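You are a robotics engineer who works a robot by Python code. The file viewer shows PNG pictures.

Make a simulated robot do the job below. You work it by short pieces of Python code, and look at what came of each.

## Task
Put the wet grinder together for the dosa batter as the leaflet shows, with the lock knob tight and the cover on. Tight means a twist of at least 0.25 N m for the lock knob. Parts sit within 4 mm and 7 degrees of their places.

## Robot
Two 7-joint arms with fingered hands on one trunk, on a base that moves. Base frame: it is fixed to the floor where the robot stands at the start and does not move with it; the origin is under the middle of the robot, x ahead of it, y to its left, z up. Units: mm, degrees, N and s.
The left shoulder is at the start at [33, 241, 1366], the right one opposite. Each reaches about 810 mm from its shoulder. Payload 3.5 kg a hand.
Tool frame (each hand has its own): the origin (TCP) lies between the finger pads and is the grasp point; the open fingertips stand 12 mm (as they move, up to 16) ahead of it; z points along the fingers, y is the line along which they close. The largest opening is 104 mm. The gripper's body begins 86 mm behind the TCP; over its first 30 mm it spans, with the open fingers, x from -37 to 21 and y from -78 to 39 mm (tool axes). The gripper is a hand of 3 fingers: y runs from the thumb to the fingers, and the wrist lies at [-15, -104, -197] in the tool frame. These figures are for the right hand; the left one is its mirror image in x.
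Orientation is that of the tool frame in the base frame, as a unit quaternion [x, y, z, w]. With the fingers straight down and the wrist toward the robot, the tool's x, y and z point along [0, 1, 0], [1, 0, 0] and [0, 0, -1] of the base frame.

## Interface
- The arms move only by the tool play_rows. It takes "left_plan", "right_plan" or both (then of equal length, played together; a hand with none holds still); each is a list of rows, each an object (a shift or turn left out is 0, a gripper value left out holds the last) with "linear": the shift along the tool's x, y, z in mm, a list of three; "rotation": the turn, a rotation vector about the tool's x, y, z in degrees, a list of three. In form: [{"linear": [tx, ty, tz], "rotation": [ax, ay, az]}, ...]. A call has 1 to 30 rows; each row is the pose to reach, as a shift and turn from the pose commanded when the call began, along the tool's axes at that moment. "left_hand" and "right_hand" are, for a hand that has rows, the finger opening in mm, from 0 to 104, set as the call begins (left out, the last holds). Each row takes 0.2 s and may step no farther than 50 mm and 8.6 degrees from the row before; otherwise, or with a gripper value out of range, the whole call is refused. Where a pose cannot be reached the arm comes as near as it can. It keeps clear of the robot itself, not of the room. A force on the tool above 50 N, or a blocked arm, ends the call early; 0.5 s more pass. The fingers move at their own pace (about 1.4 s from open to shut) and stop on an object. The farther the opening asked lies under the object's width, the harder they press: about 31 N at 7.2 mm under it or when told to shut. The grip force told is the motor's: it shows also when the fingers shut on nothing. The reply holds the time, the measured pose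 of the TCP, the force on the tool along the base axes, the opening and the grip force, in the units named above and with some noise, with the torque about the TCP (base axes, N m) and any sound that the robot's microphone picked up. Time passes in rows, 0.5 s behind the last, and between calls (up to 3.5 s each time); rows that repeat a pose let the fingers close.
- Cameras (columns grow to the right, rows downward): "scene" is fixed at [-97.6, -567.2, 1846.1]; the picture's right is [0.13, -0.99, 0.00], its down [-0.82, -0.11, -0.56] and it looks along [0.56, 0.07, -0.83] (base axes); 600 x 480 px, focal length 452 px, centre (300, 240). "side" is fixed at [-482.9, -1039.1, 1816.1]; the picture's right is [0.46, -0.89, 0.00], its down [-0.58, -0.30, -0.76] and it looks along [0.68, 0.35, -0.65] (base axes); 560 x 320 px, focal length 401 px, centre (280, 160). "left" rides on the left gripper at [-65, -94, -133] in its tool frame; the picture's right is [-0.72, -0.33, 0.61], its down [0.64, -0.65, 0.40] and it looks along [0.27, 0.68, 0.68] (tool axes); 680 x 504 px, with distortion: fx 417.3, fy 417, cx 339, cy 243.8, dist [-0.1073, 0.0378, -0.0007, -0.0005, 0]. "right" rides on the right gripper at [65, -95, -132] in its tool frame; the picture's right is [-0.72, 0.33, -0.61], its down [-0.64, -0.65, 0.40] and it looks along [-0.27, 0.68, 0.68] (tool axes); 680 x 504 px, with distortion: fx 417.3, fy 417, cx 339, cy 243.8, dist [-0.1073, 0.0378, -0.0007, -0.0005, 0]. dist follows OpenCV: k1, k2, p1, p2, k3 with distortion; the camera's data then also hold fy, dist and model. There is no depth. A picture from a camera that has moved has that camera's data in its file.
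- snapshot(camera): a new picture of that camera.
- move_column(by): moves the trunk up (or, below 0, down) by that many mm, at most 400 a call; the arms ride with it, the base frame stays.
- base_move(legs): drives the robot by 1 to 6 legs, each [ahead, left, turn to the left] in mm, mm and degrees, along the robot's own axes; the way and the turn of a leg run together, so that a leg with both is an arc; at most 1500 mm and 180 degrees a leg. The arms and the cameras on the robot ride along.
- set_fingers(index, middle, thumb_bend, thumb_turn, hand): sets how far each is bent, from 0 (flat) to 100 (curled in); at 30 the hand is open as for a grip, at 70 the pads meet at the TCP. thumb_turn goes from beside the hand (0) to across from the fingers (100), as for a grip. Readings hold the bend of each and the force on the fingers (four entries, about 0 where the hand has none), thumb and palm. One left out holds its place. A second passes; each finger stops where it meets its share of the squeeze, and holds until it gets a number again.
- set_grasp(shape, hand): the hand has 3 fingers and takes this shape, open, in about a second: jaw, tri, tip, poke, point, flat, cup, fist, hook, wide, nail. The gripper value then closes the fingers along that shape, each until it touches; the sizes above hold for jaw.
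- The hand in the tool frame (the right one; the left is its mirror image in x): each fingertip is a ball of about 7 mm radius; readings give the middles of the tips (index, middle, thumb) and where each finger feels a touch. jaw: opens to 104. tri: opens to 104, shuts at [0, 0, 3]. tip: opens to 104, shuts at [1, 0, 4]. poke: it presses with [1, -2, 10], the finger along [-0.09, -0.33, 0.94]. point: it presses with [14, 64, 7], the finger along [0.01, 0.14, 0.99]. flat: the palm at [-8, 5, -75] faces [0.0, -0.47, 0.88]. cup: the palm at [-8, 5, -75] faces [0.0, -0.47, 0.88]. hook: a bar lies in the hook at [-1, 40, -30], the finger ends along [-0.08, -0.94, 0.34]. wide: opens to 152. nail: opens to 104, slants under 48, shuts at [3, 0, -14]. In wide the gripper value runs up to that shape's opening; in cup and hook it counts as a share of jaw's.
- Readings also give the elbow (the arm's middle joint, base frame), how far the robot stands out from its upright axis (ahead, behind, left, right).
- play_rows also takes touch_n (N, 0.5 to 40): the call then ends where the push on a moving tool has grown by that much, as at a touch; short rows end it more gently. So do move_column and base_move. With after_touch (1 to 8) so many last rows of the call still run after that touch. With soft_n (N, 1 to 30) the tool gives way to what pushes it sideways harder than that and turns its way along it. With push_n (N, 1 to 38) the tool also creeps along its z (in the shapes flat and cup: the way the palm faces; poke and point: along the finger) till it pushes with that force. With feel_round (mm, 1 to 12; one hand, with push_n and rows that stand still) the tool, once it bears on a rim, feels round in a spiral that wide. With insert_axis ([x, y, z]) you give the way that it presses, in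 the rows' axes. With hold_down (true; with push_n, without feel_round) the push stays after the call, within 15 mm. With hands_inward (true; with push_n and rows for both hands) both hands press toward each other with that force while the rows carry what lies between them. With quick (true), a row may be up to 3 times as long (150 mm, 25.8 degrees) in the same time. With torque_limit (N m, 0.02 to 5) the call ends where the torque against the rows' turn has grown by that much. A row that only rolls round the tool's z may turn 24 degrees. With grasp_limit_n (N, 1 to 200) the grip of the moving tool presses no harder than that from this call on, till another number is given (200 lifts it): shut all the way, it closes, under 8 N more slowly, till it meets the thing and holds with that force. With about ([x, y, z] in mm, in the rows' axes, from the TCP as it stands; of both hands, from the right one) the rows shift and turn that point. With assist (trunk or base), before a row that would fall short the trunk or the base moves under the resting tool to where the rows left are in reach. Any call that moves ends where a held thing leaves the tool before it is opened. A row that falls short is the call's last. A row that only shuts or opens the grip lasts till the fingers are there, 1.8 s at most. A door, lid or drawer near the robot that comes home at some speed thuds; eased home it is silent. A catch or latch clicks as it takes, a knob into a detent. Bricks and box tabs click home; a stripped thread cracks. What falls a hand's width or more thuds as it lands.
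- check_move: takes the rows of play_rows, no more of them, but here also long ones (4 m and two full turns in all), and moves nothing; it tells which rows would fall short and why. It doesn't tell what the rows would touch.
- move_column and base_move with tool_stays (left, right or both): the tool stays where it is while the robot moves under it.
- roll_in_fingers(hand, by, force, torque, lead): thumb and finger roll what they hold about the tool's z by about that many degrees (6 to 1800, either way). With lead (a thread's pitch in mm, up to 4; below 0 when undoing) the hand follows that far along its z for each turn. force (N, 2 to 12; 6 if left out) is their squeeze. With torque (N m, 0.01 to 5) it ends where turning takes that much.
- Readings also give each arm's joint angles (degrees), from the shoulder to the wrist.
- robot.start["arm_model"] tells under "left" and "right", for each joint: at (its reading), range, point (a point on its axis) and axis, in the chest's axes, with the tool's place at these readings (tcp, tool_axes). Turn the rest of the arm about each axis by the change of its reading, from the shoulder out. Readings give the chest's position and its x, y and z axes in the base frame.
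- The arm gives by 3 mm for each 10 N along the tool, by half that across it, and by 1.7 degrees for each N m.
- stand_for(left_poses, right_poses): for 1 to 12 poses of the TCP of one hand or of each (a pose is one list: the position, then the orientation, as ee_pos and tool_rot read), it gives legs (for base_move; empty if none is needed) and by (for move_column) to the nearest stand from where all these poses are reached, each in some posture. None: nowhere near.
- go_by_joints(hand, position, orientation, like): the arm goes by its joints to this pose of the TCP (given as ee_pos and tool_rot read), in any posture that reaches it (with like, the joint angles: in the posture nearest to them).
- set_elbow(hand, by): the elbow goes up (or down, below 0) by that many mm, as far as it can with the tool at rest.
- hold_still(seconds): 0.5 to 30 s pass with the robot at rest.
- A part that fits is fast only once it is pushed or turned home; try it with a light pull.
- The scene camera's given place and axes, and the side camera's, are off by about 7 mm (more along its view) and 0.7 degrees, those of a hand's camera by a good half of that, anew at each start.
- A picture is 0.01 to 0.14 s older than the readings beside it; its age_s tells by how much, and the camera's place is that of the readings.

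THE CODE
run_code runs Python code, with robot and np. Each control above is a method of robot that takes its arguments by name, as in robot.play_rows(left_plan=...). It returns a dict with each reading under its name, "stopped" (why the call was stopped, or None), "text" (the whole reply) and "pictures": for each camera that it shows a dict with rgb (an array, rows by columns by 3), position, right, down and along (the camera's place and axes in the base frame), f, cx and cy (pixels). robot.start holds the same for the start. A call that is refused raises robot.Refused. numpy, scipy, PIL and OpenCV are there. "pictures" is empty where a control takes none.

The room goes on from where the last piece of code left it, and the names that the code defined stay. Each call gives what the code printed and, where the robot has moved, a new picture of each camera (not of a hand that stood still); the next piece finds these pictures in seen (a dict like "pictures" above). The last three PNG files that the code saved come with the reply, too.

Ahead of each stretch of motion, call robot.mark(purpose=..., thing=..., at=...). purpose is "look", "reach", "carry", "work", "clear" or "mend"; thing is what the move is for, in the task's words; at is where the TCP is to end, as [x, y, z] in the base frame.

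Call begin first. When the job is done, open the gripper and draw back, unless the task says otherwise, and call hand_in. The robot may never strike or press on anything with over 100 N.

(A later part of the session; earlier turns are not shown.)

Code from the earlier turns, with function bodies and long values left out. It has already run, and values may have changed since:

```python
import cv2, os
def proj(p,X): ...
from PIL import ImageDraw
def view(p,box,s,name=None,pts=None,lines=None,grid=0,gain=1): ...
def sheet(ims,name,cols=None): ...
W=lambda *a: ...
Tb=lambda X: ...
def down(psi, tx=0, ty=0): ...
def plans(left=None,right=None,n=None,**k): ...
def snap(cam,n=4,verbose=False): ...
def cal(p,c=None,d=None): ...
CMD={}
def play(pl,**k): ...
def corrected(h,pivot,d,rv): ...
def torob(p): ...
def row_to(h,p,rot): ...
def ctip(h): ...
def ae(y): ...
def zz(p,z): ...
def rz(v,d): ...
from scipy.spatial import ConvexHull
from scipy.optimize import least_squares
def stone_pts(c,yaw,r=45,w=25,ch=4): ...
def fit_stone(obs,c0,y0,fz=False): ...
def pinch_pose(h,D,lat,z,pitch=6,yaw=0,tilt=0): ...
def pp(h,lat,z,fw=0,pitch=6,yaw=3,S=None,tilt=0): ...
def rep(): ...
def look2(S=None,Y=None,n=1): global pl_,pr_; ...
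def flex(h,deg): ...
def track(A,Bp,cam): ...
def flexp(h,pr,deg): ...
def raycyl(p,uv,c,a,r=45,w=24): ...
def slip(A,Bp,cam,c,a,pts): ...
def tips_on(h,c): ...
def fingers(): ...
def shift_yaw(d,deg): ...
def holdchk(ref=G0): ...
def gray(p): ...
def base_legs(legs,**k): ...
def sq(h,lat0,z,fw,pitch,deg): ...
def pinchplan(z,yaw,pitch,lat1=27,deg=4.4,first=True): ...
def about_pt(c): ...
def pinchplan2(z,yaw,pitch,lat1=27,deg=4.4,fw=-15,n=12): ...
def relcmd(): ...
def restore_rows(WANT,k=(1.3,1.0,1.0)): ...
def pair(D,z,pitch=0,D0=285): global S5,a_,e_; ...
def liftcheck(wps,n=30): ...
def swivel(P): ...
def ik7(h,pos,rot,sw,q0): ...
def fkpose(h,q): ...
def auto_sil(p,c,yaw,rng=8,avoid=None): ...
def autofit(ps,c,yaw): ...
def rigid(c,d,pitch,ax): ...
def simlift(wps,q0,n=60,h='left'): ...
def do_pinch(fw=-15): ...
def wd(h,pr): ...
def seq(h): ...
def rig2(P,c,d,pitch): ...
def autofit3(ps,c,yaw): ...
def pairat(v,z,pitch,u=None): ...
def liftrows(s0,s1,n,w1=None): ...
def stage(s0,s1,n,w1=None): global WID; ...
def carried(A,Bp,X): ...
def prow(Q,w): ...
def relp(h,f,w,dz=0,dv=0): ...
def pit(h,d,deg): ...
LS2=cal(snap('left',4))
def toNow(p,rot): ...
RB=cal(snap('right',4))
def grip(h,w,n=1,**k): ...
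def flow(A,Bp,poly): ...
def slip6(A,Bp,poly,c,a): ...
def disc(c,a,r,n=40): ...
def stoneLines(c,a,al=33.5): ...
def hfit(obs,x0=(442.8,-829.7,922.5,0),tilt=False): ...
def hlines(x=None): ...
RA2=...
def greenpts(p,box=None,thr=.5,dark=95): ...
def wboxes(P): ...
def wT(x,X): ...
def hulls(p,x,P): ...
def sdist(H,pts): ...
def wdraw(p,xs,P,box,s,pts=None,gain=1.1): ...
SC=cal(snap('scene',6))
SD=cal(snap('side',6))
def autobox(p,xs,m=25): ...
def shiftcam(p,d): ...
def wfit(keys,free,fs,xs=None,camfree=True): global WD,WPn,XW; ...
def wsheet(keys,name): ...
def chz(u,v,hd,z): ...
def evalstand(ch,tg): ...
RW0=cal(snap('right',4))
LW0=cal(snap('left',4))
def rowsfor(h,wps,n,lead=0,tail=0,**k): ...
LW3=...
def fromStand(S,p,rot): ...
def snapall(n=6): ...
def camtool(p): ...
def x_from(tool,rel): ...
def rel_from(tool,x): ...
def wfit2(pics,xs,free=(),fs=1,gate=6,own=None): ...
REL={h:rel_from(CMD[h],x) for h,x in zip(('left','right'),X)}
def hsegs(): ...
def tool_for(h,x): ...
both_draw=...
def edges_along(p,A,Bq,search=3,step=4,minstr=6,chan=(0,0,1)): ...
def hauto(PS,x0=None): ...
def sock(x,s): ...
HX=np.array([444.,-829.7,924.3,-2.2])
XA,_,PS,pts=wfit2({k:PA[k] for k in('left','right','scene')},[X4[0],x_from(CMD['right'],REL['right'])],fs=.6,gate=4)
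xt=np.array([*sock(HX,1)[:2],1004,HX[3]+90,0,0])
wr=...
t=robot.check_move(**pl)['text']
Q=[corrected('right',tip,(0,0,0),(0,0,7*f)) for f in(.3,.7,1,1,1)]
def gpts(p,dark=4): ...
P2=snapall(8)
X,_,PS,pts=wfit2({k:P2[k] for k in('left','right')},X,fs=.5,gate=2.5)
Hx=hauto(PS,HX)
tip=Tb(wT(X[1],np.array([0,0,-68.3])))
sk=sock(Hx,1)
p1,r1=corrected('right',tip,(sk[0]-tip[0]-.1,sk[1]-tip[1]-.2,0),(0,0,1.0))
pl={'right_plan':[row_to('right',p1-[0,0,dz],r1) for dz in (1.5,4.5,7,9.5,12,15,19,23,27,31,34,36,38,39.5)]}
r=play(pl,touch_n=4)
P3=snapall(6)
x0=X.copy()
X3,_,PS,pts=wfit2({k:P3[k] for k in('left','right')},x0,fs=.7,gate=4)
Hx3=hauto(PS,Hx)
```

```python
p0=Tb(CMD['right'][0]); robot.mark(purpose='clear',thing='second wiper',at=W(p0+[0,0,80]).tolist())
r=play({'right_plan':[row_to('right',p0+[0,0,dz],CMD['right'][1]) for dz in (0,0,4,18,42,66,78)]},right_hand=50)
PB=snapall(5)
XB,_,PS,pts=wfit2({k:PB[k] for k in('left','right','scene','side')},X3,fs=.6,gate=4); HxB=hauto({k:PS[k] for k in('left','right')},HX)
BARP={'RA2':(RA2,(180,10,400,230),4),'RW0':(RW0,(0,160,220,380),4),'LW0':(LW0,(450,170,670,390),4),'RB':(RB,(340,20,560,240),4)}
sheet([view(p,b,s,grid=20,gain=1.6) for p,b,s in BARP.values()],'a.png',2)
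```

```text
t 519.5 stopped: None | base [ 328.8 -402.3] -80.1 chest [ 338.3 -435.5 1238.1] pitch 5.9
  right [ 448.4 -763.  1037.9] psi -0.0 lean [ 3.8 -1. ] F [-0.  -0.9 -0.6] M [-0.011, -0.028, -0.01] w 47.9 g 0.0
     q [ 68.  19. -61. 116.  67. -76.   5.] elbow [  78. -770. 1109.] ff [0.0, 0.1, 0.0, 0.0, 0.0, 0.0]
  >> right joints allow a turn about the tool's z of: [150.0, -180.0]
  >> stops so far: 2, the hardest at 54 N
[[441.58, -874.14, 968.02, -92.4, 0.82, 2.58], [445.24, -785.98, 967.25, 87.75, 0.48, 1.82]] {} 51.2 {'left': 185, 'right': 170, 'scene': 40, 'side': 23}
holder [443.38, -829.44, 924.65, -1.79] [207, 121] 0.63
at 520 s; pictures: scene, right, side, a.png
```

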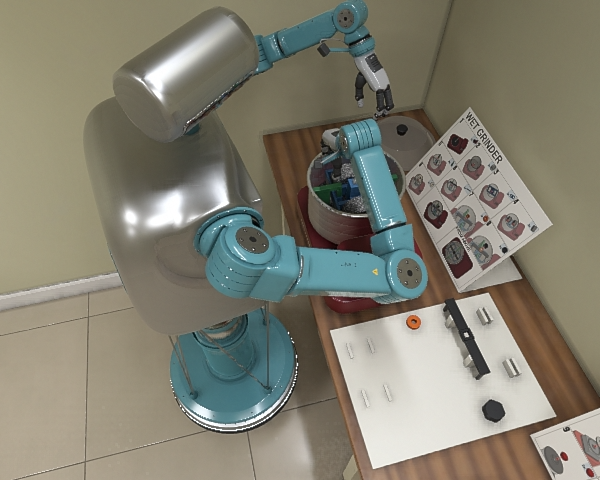

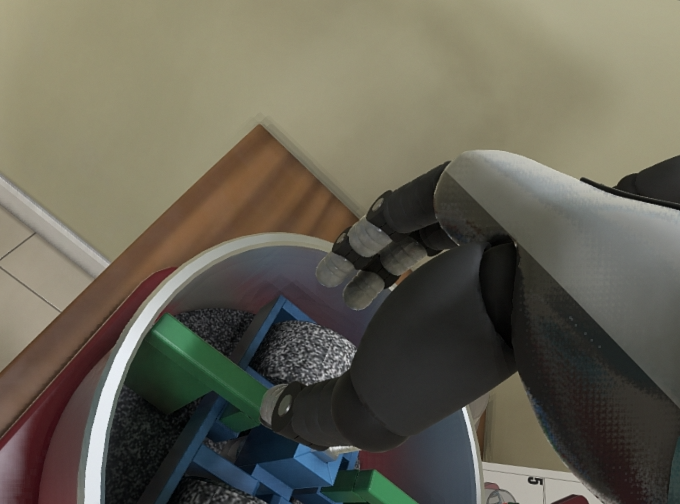

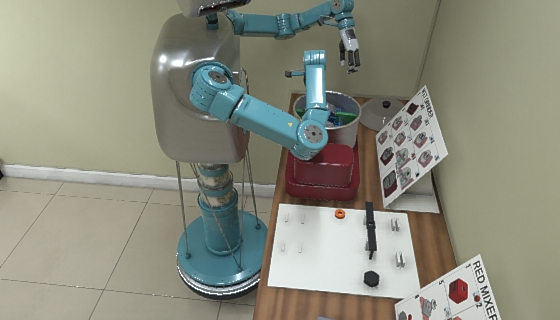

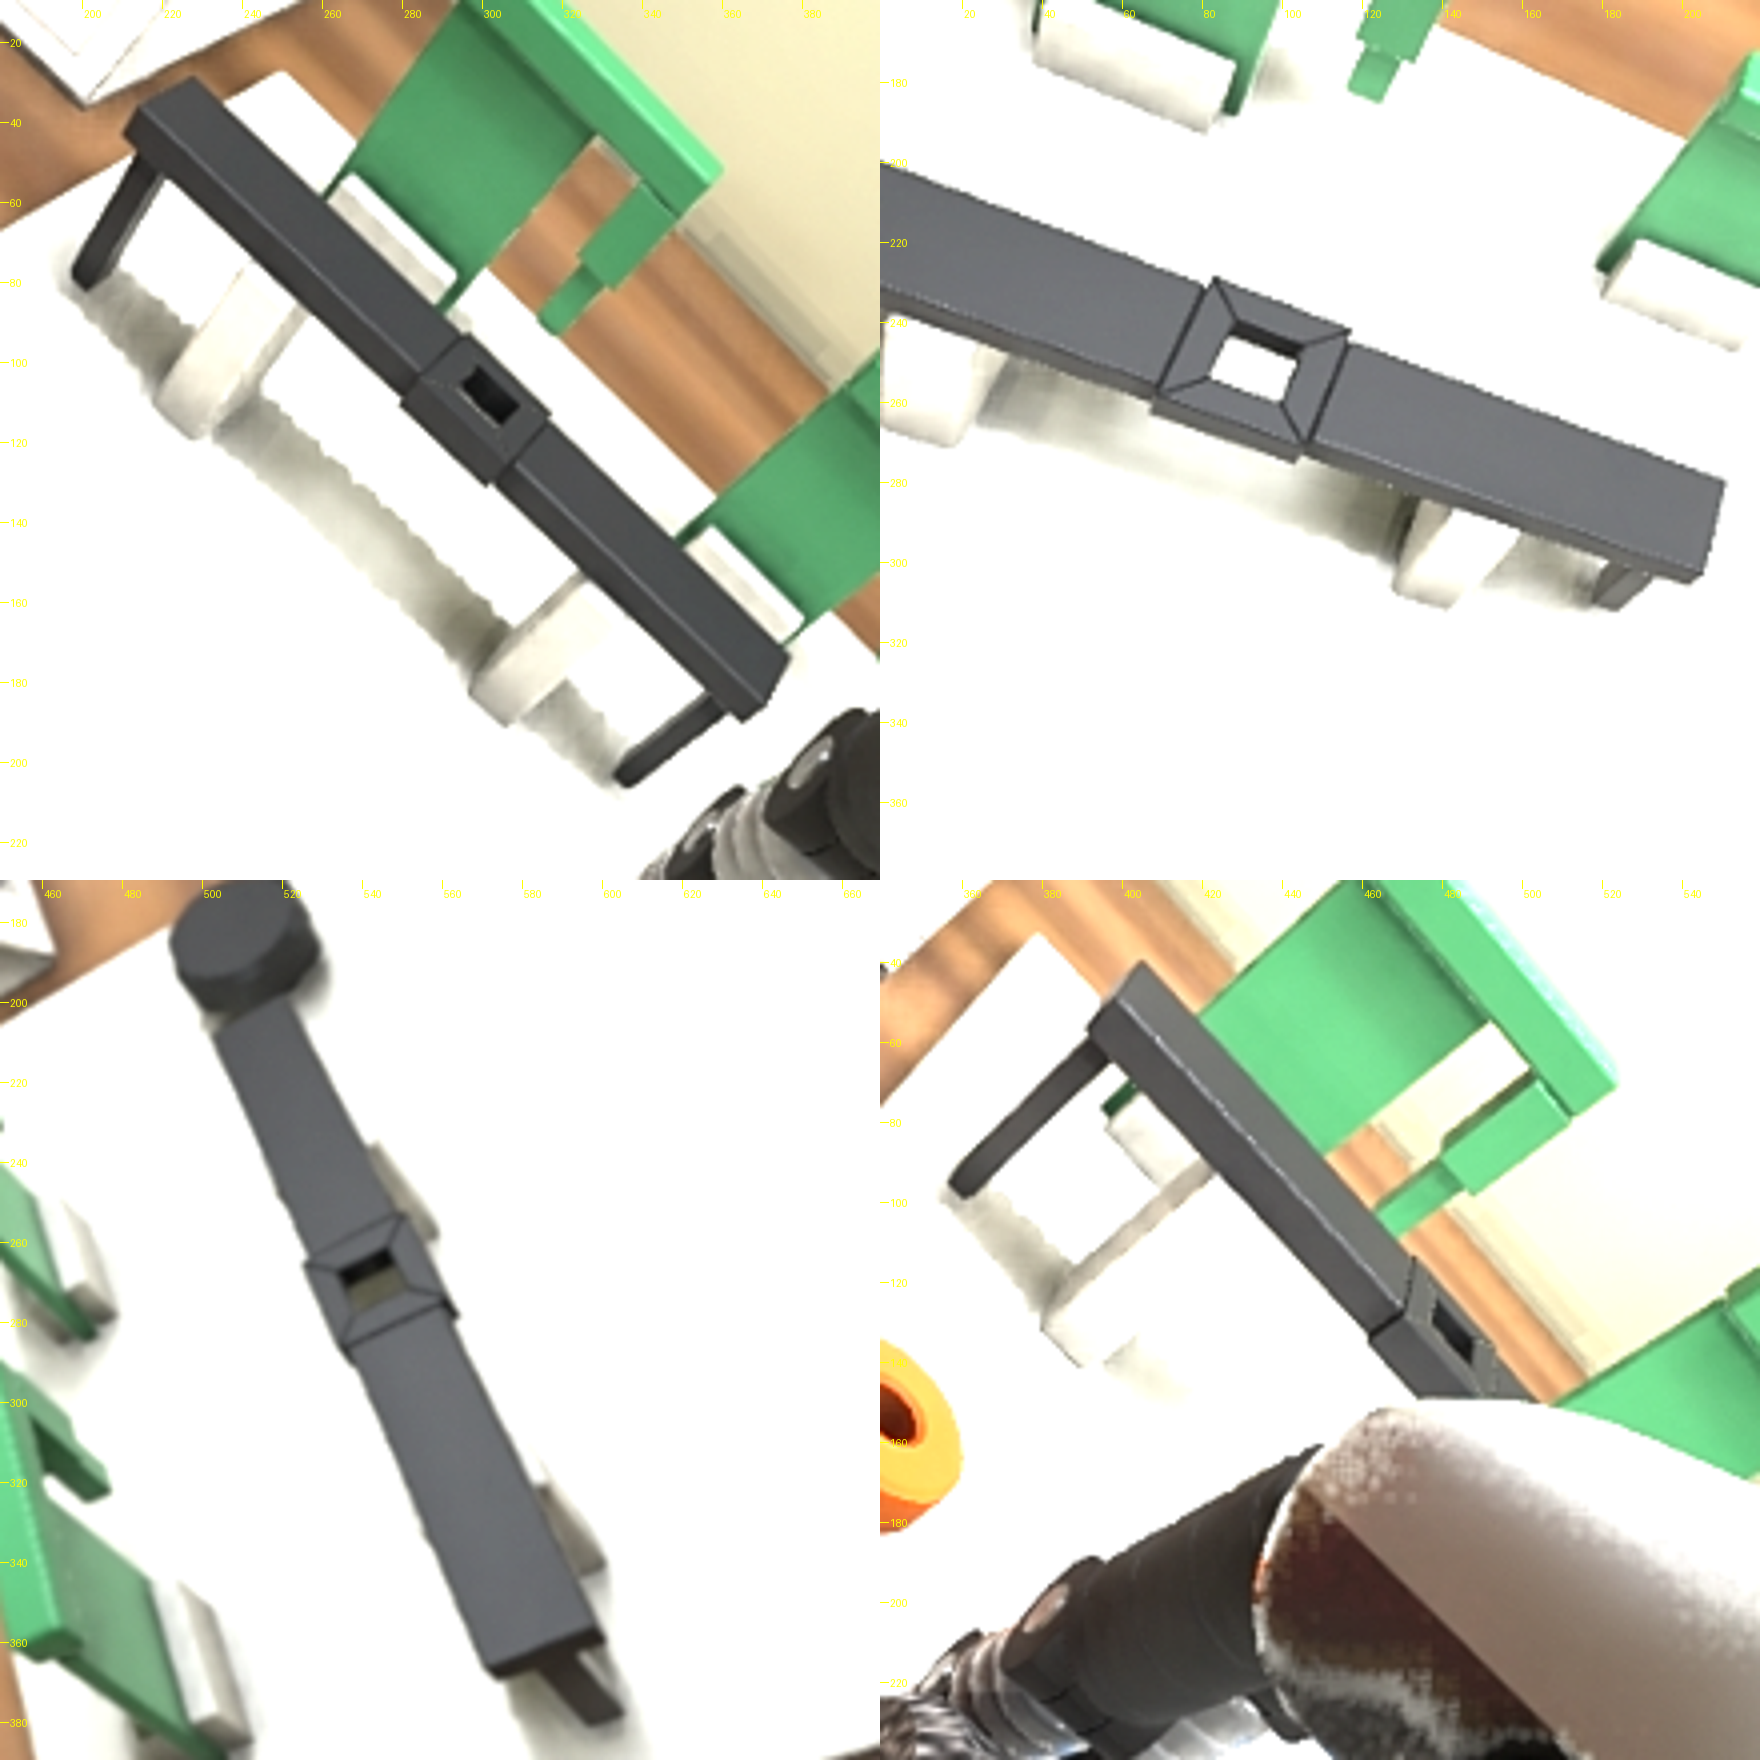

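```python
BP=dict(L=96,w=12,h=12,c=14,lx=91,la=3,lb=4.2,lh=60)
def box8(x0,x1,y0,y1,z0,z1): return np.array([[x,y,z] for x in(x0,x1) for y in(y0,y1) for z in(z0,z1)],float)
def bboxes(P):
    out=[box8(-P['L'],P['L'],-P['w'],P['w'],-P['h'],0),box8(-P['c'],P['c'],-P['c'],P['c'],-P['h'],0)]
    for s in(1,-1): out.append(np.r_[box8(s*P['lx']-P['la'],s*P['lx']+P['la'],-P['lb'],P['lb'],-P['lh']+2,-P['h']+1),box8(s*P['lx']-P['la']+1,s*P['lx']+P['la']-1,-P['lb']+1.3,P['lb']-1.3,-P['lh'],-P['h'])])
    return out
def ghulls(p,x,P,fn): return [(uv,ConvexHull(uv)) for uv in (proj(p,wT(x,Bx)) for Bx in fn(P))]
def guided(p,H,gate,inside,contrast=25,step=3):
    I=p['rgb'].astype(np.float32); out=[]; ks=np.arange(-gate-2,gate+2.01,.25)
    for uv,h in H:
        V=uv[list(h.vertices)+[h.vertices[0]]]; cen=V.mean(0)
        for a,b in zip(V[:-1],V[1:]):
            l=np.linalg.norm(b-a)
            if l<2: continue
            t=(b-a)/l; n=np.array([t[1],-t[0]]); n*=np.sign(n@(a-cen)); m=max(1,int(l/step))
            for f in (np.arange(m)+.5)/m:
                x=a+f*(b-a)
                if not(gate+3<x[0]<I.shape[1]-gate-4 and gate+3<x[1]<I.shape[0]-gate-4) or sdist(H,(x+1.5*n)[None])[0]<1: continue
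                Q=(x+ks[:,None]*n).astype(np.float32); C=cv2.remap(I,Q[None,:,0],Q[None,:,1],cv2.INTER_LINEAR)[0]
                d=np.linalg.norm(C[4:]-C[:-4],axis=1); best=None
                for k in np.argsort(-d)[:40]:
                    k+=2
                    if 7<=k<len(ks)-7 and inside(C[k-7]) and not inside(C[k+7]) and np.linalg.norm(C[k+7]-C[k-7])>contrast: best=k; break
                if best is None: continue
                A_,B_=C[best-7],C[best+7]; fr=(C[best-7:best+8]-A_)@(B_-A_)/((B_-A_)@(B_-A_)); j=np.argmax(fr>.5)
                out.append(x+n*(ks[best-7+j-1]+.25*(.5-fr[j-1])/(fr[j]-fr[j-1])))
    return np.array(out).reshape(-1,2)
isblack=lambda c: c.max()<105 and c.max()-c.min()<16
def gfit(pics,x,P,fn,inside,free=(),gate=4,fs=.6,prior=(5,5,5,4,4,4)):
    pts={k:guided(p,ghulls(p,x,P,fn),gate,inside) for k,p in pics.items()}; keys=[k for k in pics if len(pts[k])>4]
    def unpack(z): Q=dict(P); Q.update(zip(free,z[6:6+len(free)])); return z[:6],Q,z[6+len(free):].reshape(-1,6)
    def res(z):
        X,Q,D=unpack(z); out=[]
        for k,d in zip(keys,D):
            r_=sdist(ghulls(shiftcam(pics[k],d),X,Q,fn),pts[k]); out+=[np.sign(r_)*fs*np.sqrt(np.log1p((r_/fs)**2)),d/[.6,.6,.6,.12,.12,.12]]
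        return np.concatenate(out+[(X-x)/np.array(prior)])
    s=least_squares(res,np.r_[x,[P[k] for k in free],np.zeros(6*len(keys))],x_scale='jac',max_nfev=30); X,Q,D=unpack(s.x)
    print(X.round(2).tolist(),{k:round(float(Q[k]),2) for k in free},round(s.cost,1),{k:len(pts[k]) for k in keys})
    return X,Q,{k:shiftcam(pics[k],d) for k,d in zip(keys,D)},pts
def gdraw(p,x,P,fn,box=None,size=560,pts=None,gain=1.3,lines=()):
    H=ghulls(p,x,P,fn)
    if box is None:
        uv=np.concatenate([a for a,b in H]); c=(uv.min(0)+uv.max(0))/2; h=(uv.max(0)-uv.min(0)).max()/2+10; box=tuple(int(a) for a in (c[0]-h,c[1]-h,c[0]+h,c[1]+h))
    s=size/(box[2]-box[0]); im=view(p,box,s,gain=gain); d=ImageDraw.Draw(im); T=lambda uv:[((a-box[0]+.5)*s,(b-box[1]+.5)*s) for a,b in uv]
    for uv,h in H: v=list(h.vertices); d.line(T(uv[v+v[:1]]),fill=(255,0,255))
    for Lx in lines: d.line(T(proj(p,Lx)),fill=(0,255,255))
    if pts is not None:
        for a,b in T(pts): d.ellipse([a-1,b-1,a+1,b+1],fill=(255,255,0))
    return im
BPICS=dict(RA2=RA2,RW0=RW0,LW0=LW0,RB=RB,LS2=LS2,LW3=LW3,SC=SC,SD=SD)
XBar=np.array([26.6,-986.6,829.7,0,0,0.])
XBar,BP,PS,pts=gfit(BPICS,XBar,BP,bboxes,isblack,('L','w','h','lx','lh'),gate=6,fs=1.5)
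XBar,BP,PS,pts=gfit(BPICS,XBar,BP,bboxes,isblack,tuple(BP),gate=2.5,fs=.5)
sheet([gdraw(PS[k],XBar,BP,bboxes,pts=pts[k]) for k in list(PS)[:6]],'a.png',3)
```

```text
[27.51, -986.65, 829.92, -0.14, -0.65, -0.11] {'L': 97.8, 'w': 11.73, 'h': 9.04, 'lx': 92.38, 'lh': 59.21} 225.2 {'RA2': 178, 'RW0': 143, 'LW0': 125, 'RB': 133, 'LS2': 129, 'LW3': 100, 'SC': 65, 'SD': 43}
[27.26, -986.63, 830.22, -0.19, -0.45, -0.02] {'L': 97.68, 'w': 11.64, 'h': 9.2, 'c': 13.9, 'lx': 92.21, 'la': 3.28, 'lb': 4.16, 'lh': 58.44} 42.0 {'RA2': 184, 'RW0': 140, 'LW0': 121, 'RB': 135, 'LS2': 135, 'LW3': 86, 'SC': 58, 'SD': 38}
at 520 s; pictures: a.png
```

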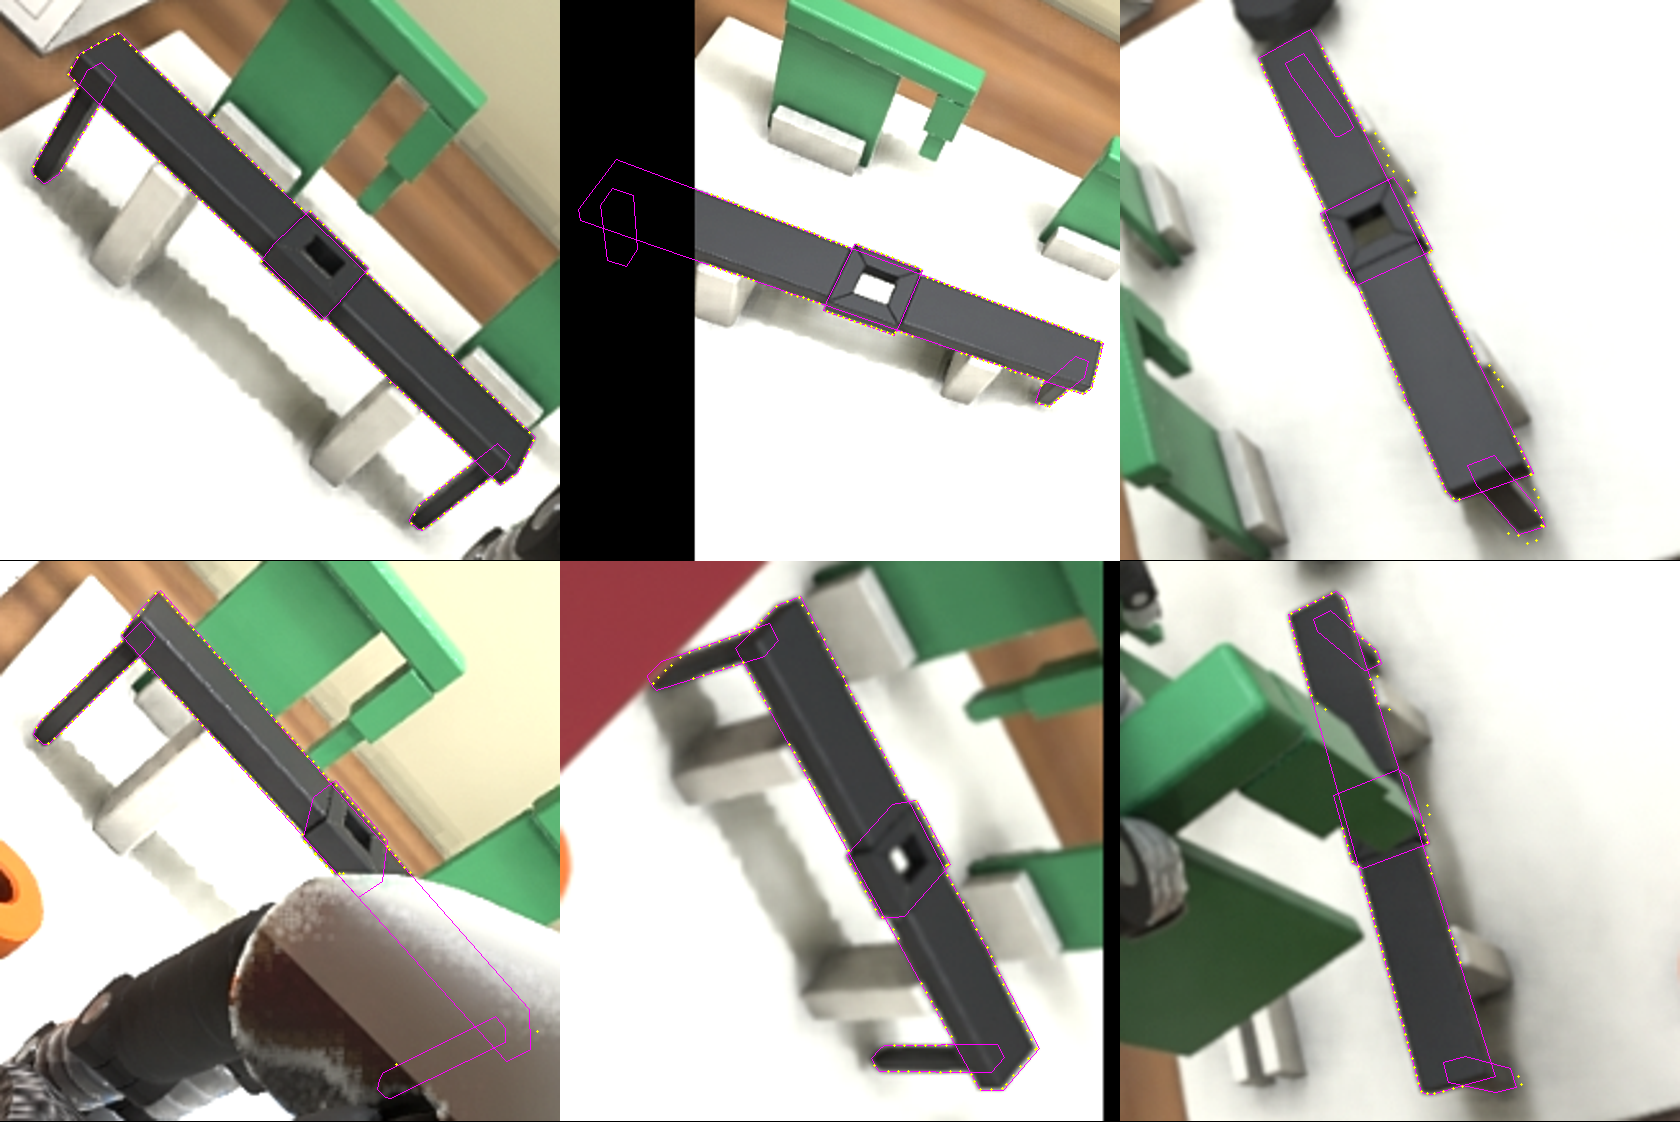

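```python
GB=np.array([27.2+1.8,-987.2,828.8]); rbar=down(-90.2,-3)
robot.mark(purpose='reach',thing='black bar',at=W(GB).tolist())
pl=plans(right=[((300,-830,1035),down(-30,-4)),((110,-940,975),down(-72,-3)),(GB+[0,0,45],rbar)],v=42); t=robot.check_move(**pl)['text']; print(len(pl['right_plan']),t.split('\n')[0])
if t.startswith('every'):
    r=play(pl,right_hand=56); RBa=cal(snap('right',5))
    XBar2,_,PS,pts=gfit({'RBa':RBa},XBar,BP,bboxes,isblack,gate=4,prior=(3,3,.7,1,.3,.3))
    gdraw(RBa,XBar,BP,bboxes,size=900,pts=pts['RBa']).save('a.png')
```

```text
16 every row is in reach
t 523.2 stopped: None | base [ 328.8 -402.3] -80.1 chest [ 338.  -435.3 1236.3] pitch 6.0
  right [  27.3 -987.4  875.1] psi -90.0 lean [-0.1 -3. ] F [ 0.   0.3 -0.1] M [0.024, -0.02, 0.01] w 55.4 g 0.1
     q [ 36.  62. -44.  99.  36. -54.  48.] elbow [-137. -637. 1108.] ff [0.0, 0.0, 0.0, 0.0, 0.0, 0.0]
  >> right joints allow a turn about the tool's z of: [140.0, -110.0]
  >> stops so far: 2, the hardest at 54 N
[26.01, -986.28, 829.85, -0.28, -0.68, 0.17] {} 50.0 {'RBa': 242}
at 523 s; pictures: scene, right, side, a.png
```

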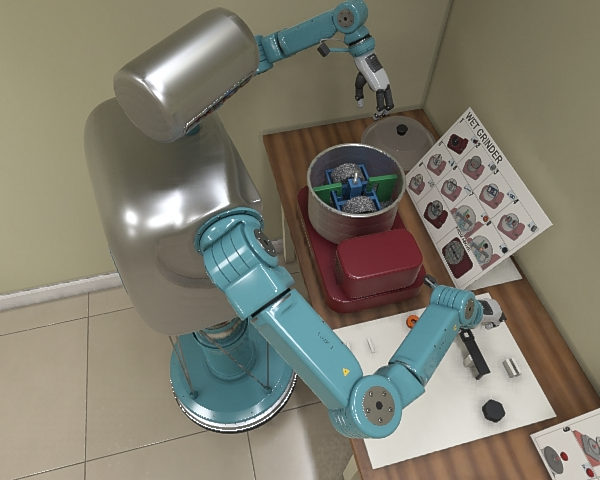

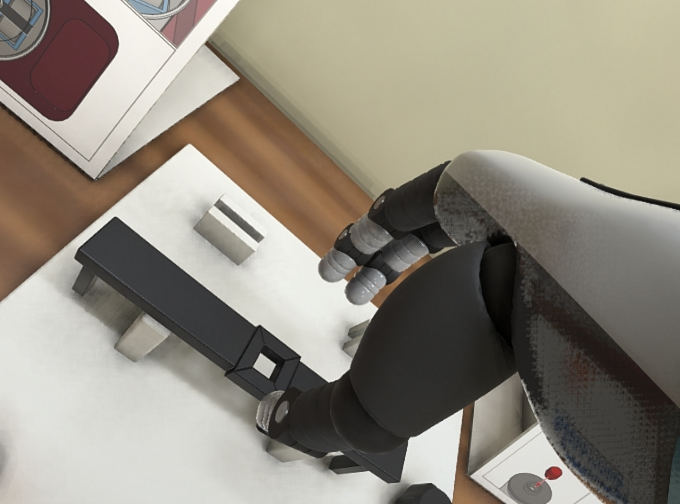

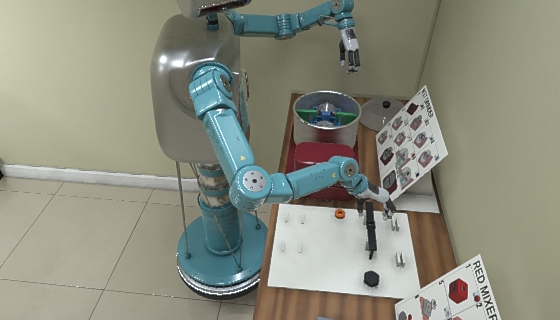

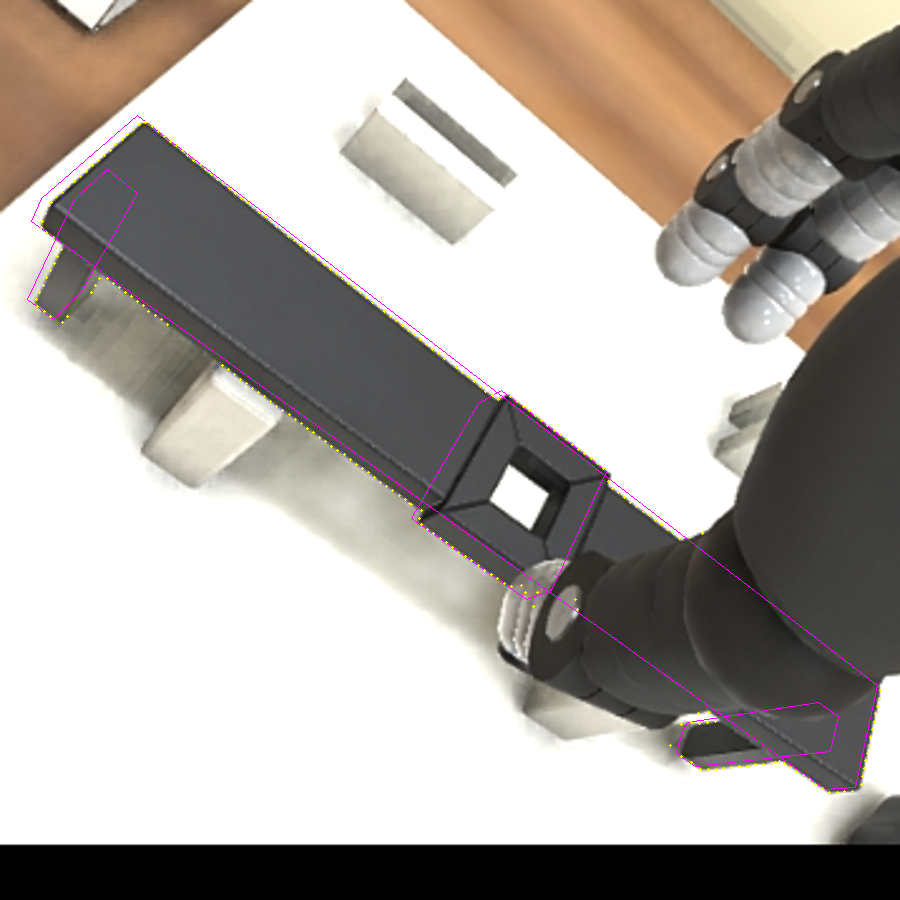

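```python
tp=Tb(camtool(RBa)[0]); off=tp-Tb(CMD['right'][0]); print(tp,off)
GB=np.array([26.2+2.0,-986.3-.8,828.6])-off*.6
r=play(plans(right=[(GB,None)],n=4))
r=grip('right',0,4,grasp_limit_n=15)
RBb=cal(snap('right',5)); XB0,_,PS,pts=gfit({'RBb':RBb},XBar2,BP,bboxes,isblack,gate=5,prior=(3,3,.7,3,1,.5))
gdraw(PS['RBb'],XB0,BP,bboxes,size=900,pts=pts['RBb']).save('a.png')
```

```text
[  28.1 -986.9  873.9] [-0.9  0.3  0.1]
t 524.4 stopped: None | base [ 328.8 -402.3] -80.1 chest [ 338.  -435.3 1236.3] pitch 6.0
  right [  27.5 -987.3  827.6] psi -90.0 lean [-0.2 -3. ] F [0.2 0.2 0.8] M [0.024, -0.02, -0.02] w 55.4 g 0.1
     q [ 33.  58. -45.  93.  31. -48.  49.] elbow [-120. -637. 1088.] ff [0.1, 0.0, 0.1, 0.1, 0.0, 0.1]
  >> right joints allow a turn about the tool's z of: [130.0, -30.0]
  >> stops so far: 2, the hardest at 54 N
t 526.8 stopped: None | base [ 328.8 -402.3] -80.1 chest [ 338.  -435.4 1236.3] pitch 6.0
  right [  27.4 -987.2  827.5] psi -90.0 lean [-0.3 -3. ] F [-0.4  0.1 -0.1] M [0.024, -0.02, 0.0] w 21.3 g 15.1
     q [ 33.  58. -45.  93.  31. -48.  49.] elbow [-120. -637. 1088.] ff [9.1, 5.3, 0.0, 0.0, 14.6, 0.1]
  >> right joints allow a turn about the tool's z of: [130.0, -30.0]
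  >> stops so far: 2, the hardest at 54 N
  tips [[6.3, 15.8, 3.9], [-11.3, 17.0, 4.0], [0.0, -20.6, 3.1]] [63.0, 63.0, 60.0, 100.0] ['right_touch: [[6.1, 11.5, 3.9], [-11.3, 11.4, 4.6], [0.4, -16.3, 2.8]]']
[27.98, -985.08, 829.75, -0.73, -1.62, 0.13] {} 43.7 {'RBb': 278}
at 527 s; pictures: scene, right, side, a.png
```

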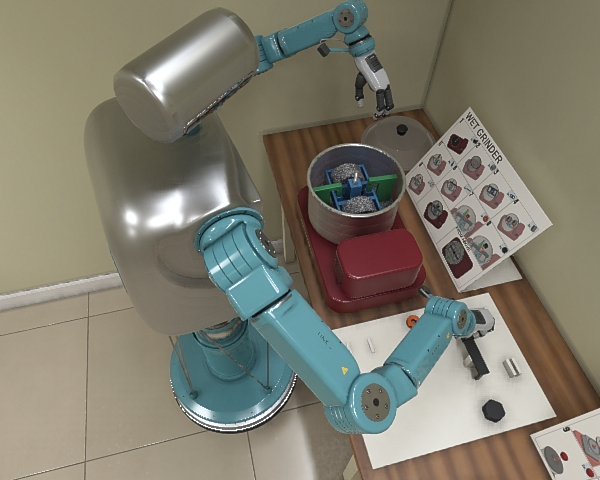

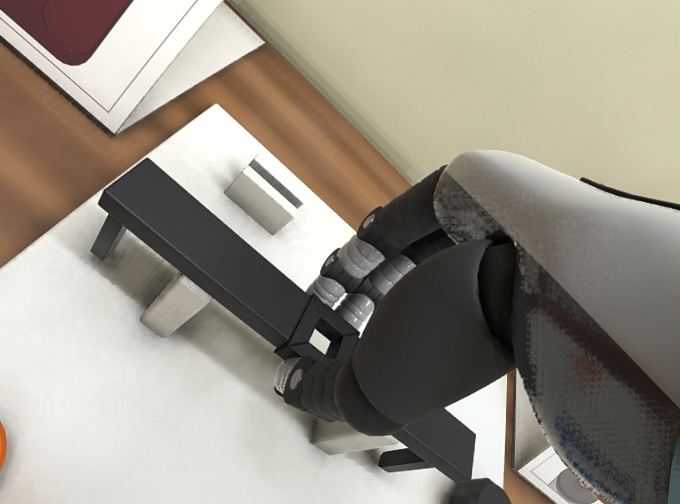

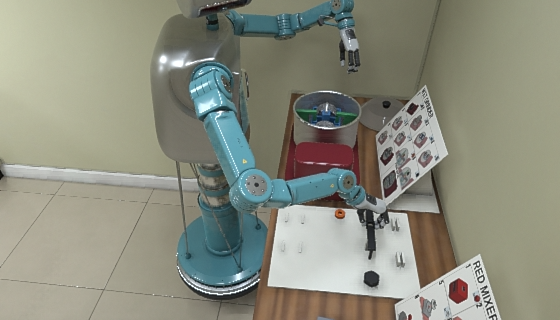

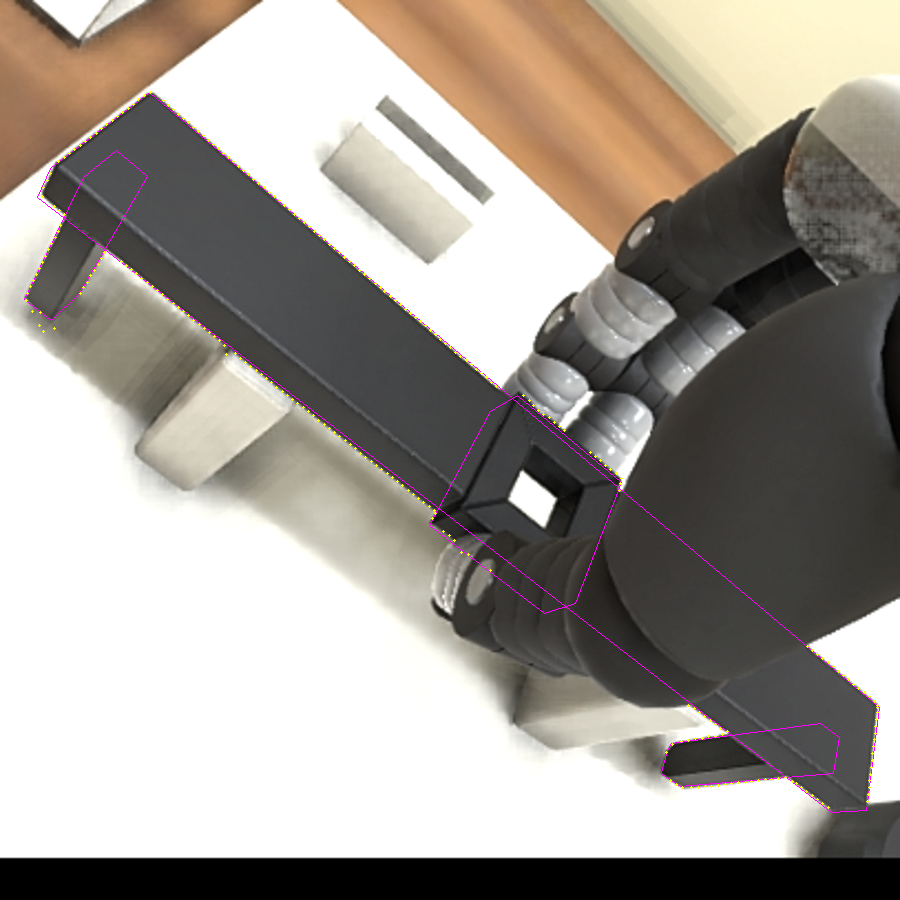

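```python
XB0[4]=-.6
REL['right']=rel_from(CMD['right'],XB0); print(REL['right'][0])
SHF=np.array([443.5,-829.5]); xt=np.array([*SHF,1023,-1.5,0,0]); p0=Tb(CMD['right'][0]); pe,re=tool_for('right',xt)
robot.mark(purpose='carry',thing='black bar',at=W(pe-[0,0,49]).tolist())
pl=plans(right=[(p0+[0,0,25],None),(p0+[0,0,68],None),((62,-960,985),None),((205,-892,1050),re),((375,-855,1055),re),(pe+[0,-2,22],re),(pe,re)],v=34)
t=robot.check_move(**pl)['text']; print(len(pl['right_plan']),t.split('\n')[0][:300])
if t.startswith('every'):
    r=play(pl); print(r['right_fingertips']); P2=snapall(5)
    XB,_,PS,pts=gfit({k:P2[k] for k in('left','right')},x_from(CMD['right'],REL['right']),BP,bboxes,isblack,gate=5,fs=.8)
    XB,_,PS,pts=gfit({k:P2[k] for k in('left','right')},XB,BP,bboxes,isblack,gate=2.5,fs=.5)
    Hx=hauto(PS,HX); L=hlines(Hx)
    sheet([gdraw(PS[k],XB,BP,bboxes,size=850,pts=pts[k],lines=L,gain=1.6) for k in PS],'a.png')
```

```text
[-0.8 -2.1 -1.3]
20 every row is in reach
t 531.2 stopped: None | base [ 328.8 -402.3] -80.1 chest [ 337.5 -436.9 1237.6] pitch 6.0
  right [ 444.7 -830.2 1022.5] psi -90.6 lean [-0.  -2.6] F [-0.5  0.2  0.1] M [0.021, -0.03, 0.02] w 21.3 g 15.2
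     q [  96.    4.  -94.  106.   52. -101.  110.] elbow [ 162. -795. 1235.] ff [9.8, 4.6, 0.0, 0.0, 14.4, 0.0]
  >> right joints allow a turn about the tool's z of: [90.0, -200.0]
  >> stops so far: 2, the hardest at 54 N
[[6.3, 15.8, 3.9], [-12.2, 16.1, 3.7], [1.5, -20.7, 4.1]]
[442.82, -828.55, 1024.67, -3.72, -2.28, 0.85] {} 42.9 {'left': 34, 'right': 115}
[443.12, -829.23, 1024.26, -4.27, -1.06, 1.34] {} 18.4 {'left': 36, 'right': 140}
holder [443.28, -829.37, 924.92, -2.4] [170, 168] 0.43
at 531 s; pictures: scene, right, side, a.png
```

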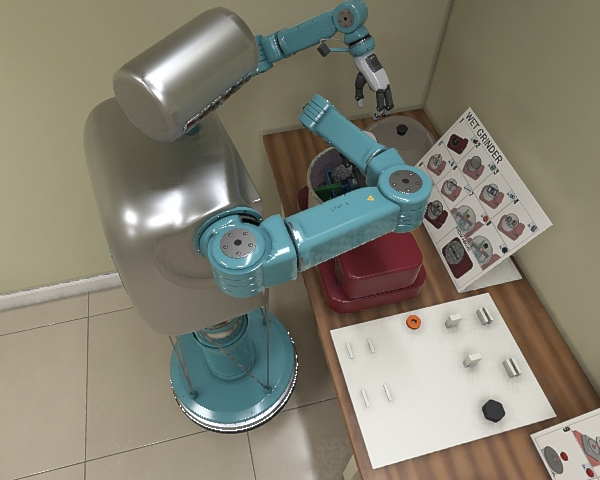

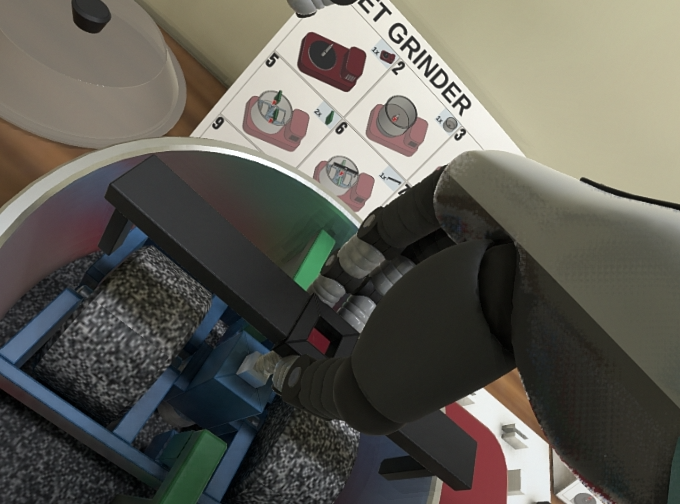

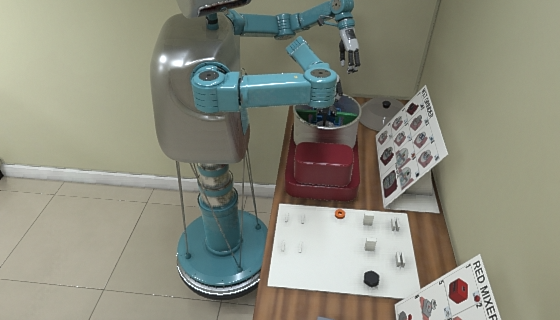

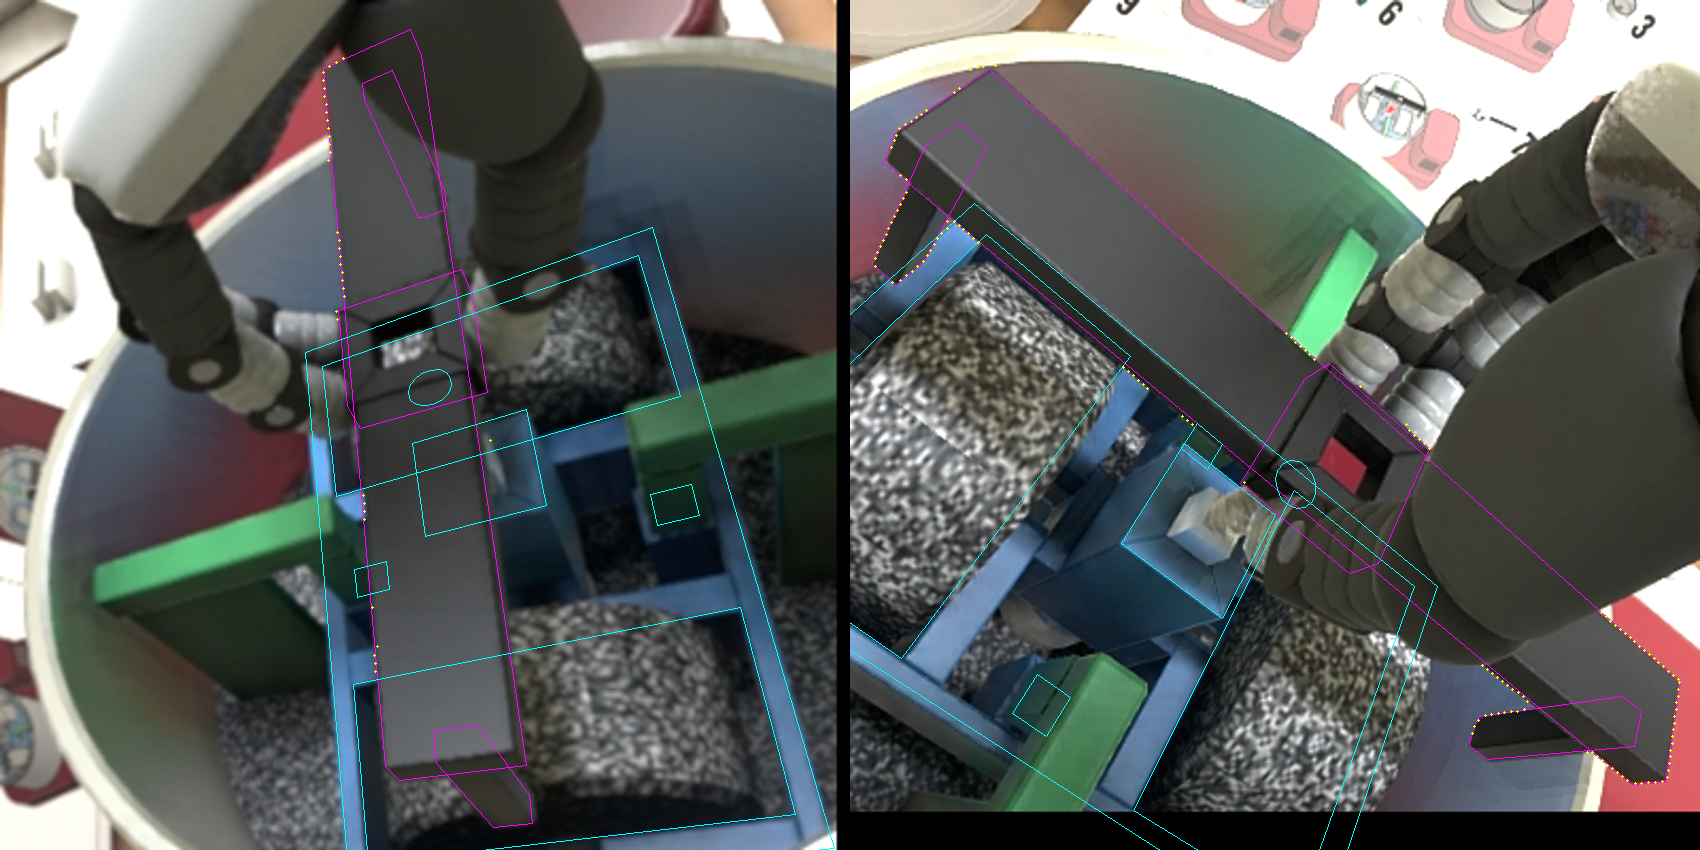

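```python
hc=Tb(wT(XB,np.array([0,0,-7.])))
p1,r1=corrected('right',hc,(Hx[0]+.2-hc[0],Hx[1]-hc[1],0),(1.0,-1.3,2.4))
pl={'right_plan':[row_to('right',p1-[0,0,dz],r1) for dz in (1.5,4.5,7,9.5,12,15,19,23,27,31,34,36)]}
r=play(pl,touch_n=3.5); print(Tb(r['right_ee_pos'])[2]-p1[2],r['right_fingertips'])
P2=snapall(5); x0=np.array([Hx[0],Hx[1],XB[2]+Tb(CMD['right'][0])[2]-p1[2],-1.9,0,0])
XB2,_,PS,pts=gfit({k:P2[k] for k in('left','right')},x0,BP,bboxes,isblack,gate=4,fs=.8)
XB2,_,PS,pts=gfit({k:P2[k] for k in('left','right')},XB2,BP,bboxes,isblack,gate=2.5,fs=.5)
Hx=hauto(PS,HX); L=hlines(Hx)[:1]
sheet([gdraw(PS[k],XB2,BP,bboxes,size=850,pts=pts[k],lines=L,gain=1.8) for k in PS],'a.png')
```

```text
t 533.9 stopped: None | base [ 328.8 -402.3] -80.1 chest [ 337.5 -434.8 1236.2] pitch 6.0
  right [ 444.1 -831.5  985.8] psi -88.6 lean [ 1.6 -1.4] F [ 0.9 -0.6 -0.9] M [-0.008, 0.035, -0.04] w 19.7 g 14.8
     q [ 93.   6. -97. 107.  48. -96. 110.] elbow [ 152. -795. 1214.] ff [8.9, 5.3, 0.0, 0.0, 14.1, 0.0]
  >> right joints allow a turn about the tool's z of: [90.0, -190.0]
  >> stops so far: 2, the hardest at 54 N
-35.94090448239103 [[6.3, 15.8, 3.9], [-11.4, 16.7, 4.7], [-0.3, -21.1, 3.0]]
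[443.9, -830.79, 986.58, -0.2, 1.04, -0.37] {} 34.6 {'left': 14, 'right': 113}
[443.57, -830.79, 986.34, 0.12, 0.59, -0.75] {} 13.2 {'left': 8, 'right': 130}
holder [444.95, -829.56, 925.49, -2.24] [147, 139] 0.38
at 534 s; pictures: scene, right, side, a.png
```

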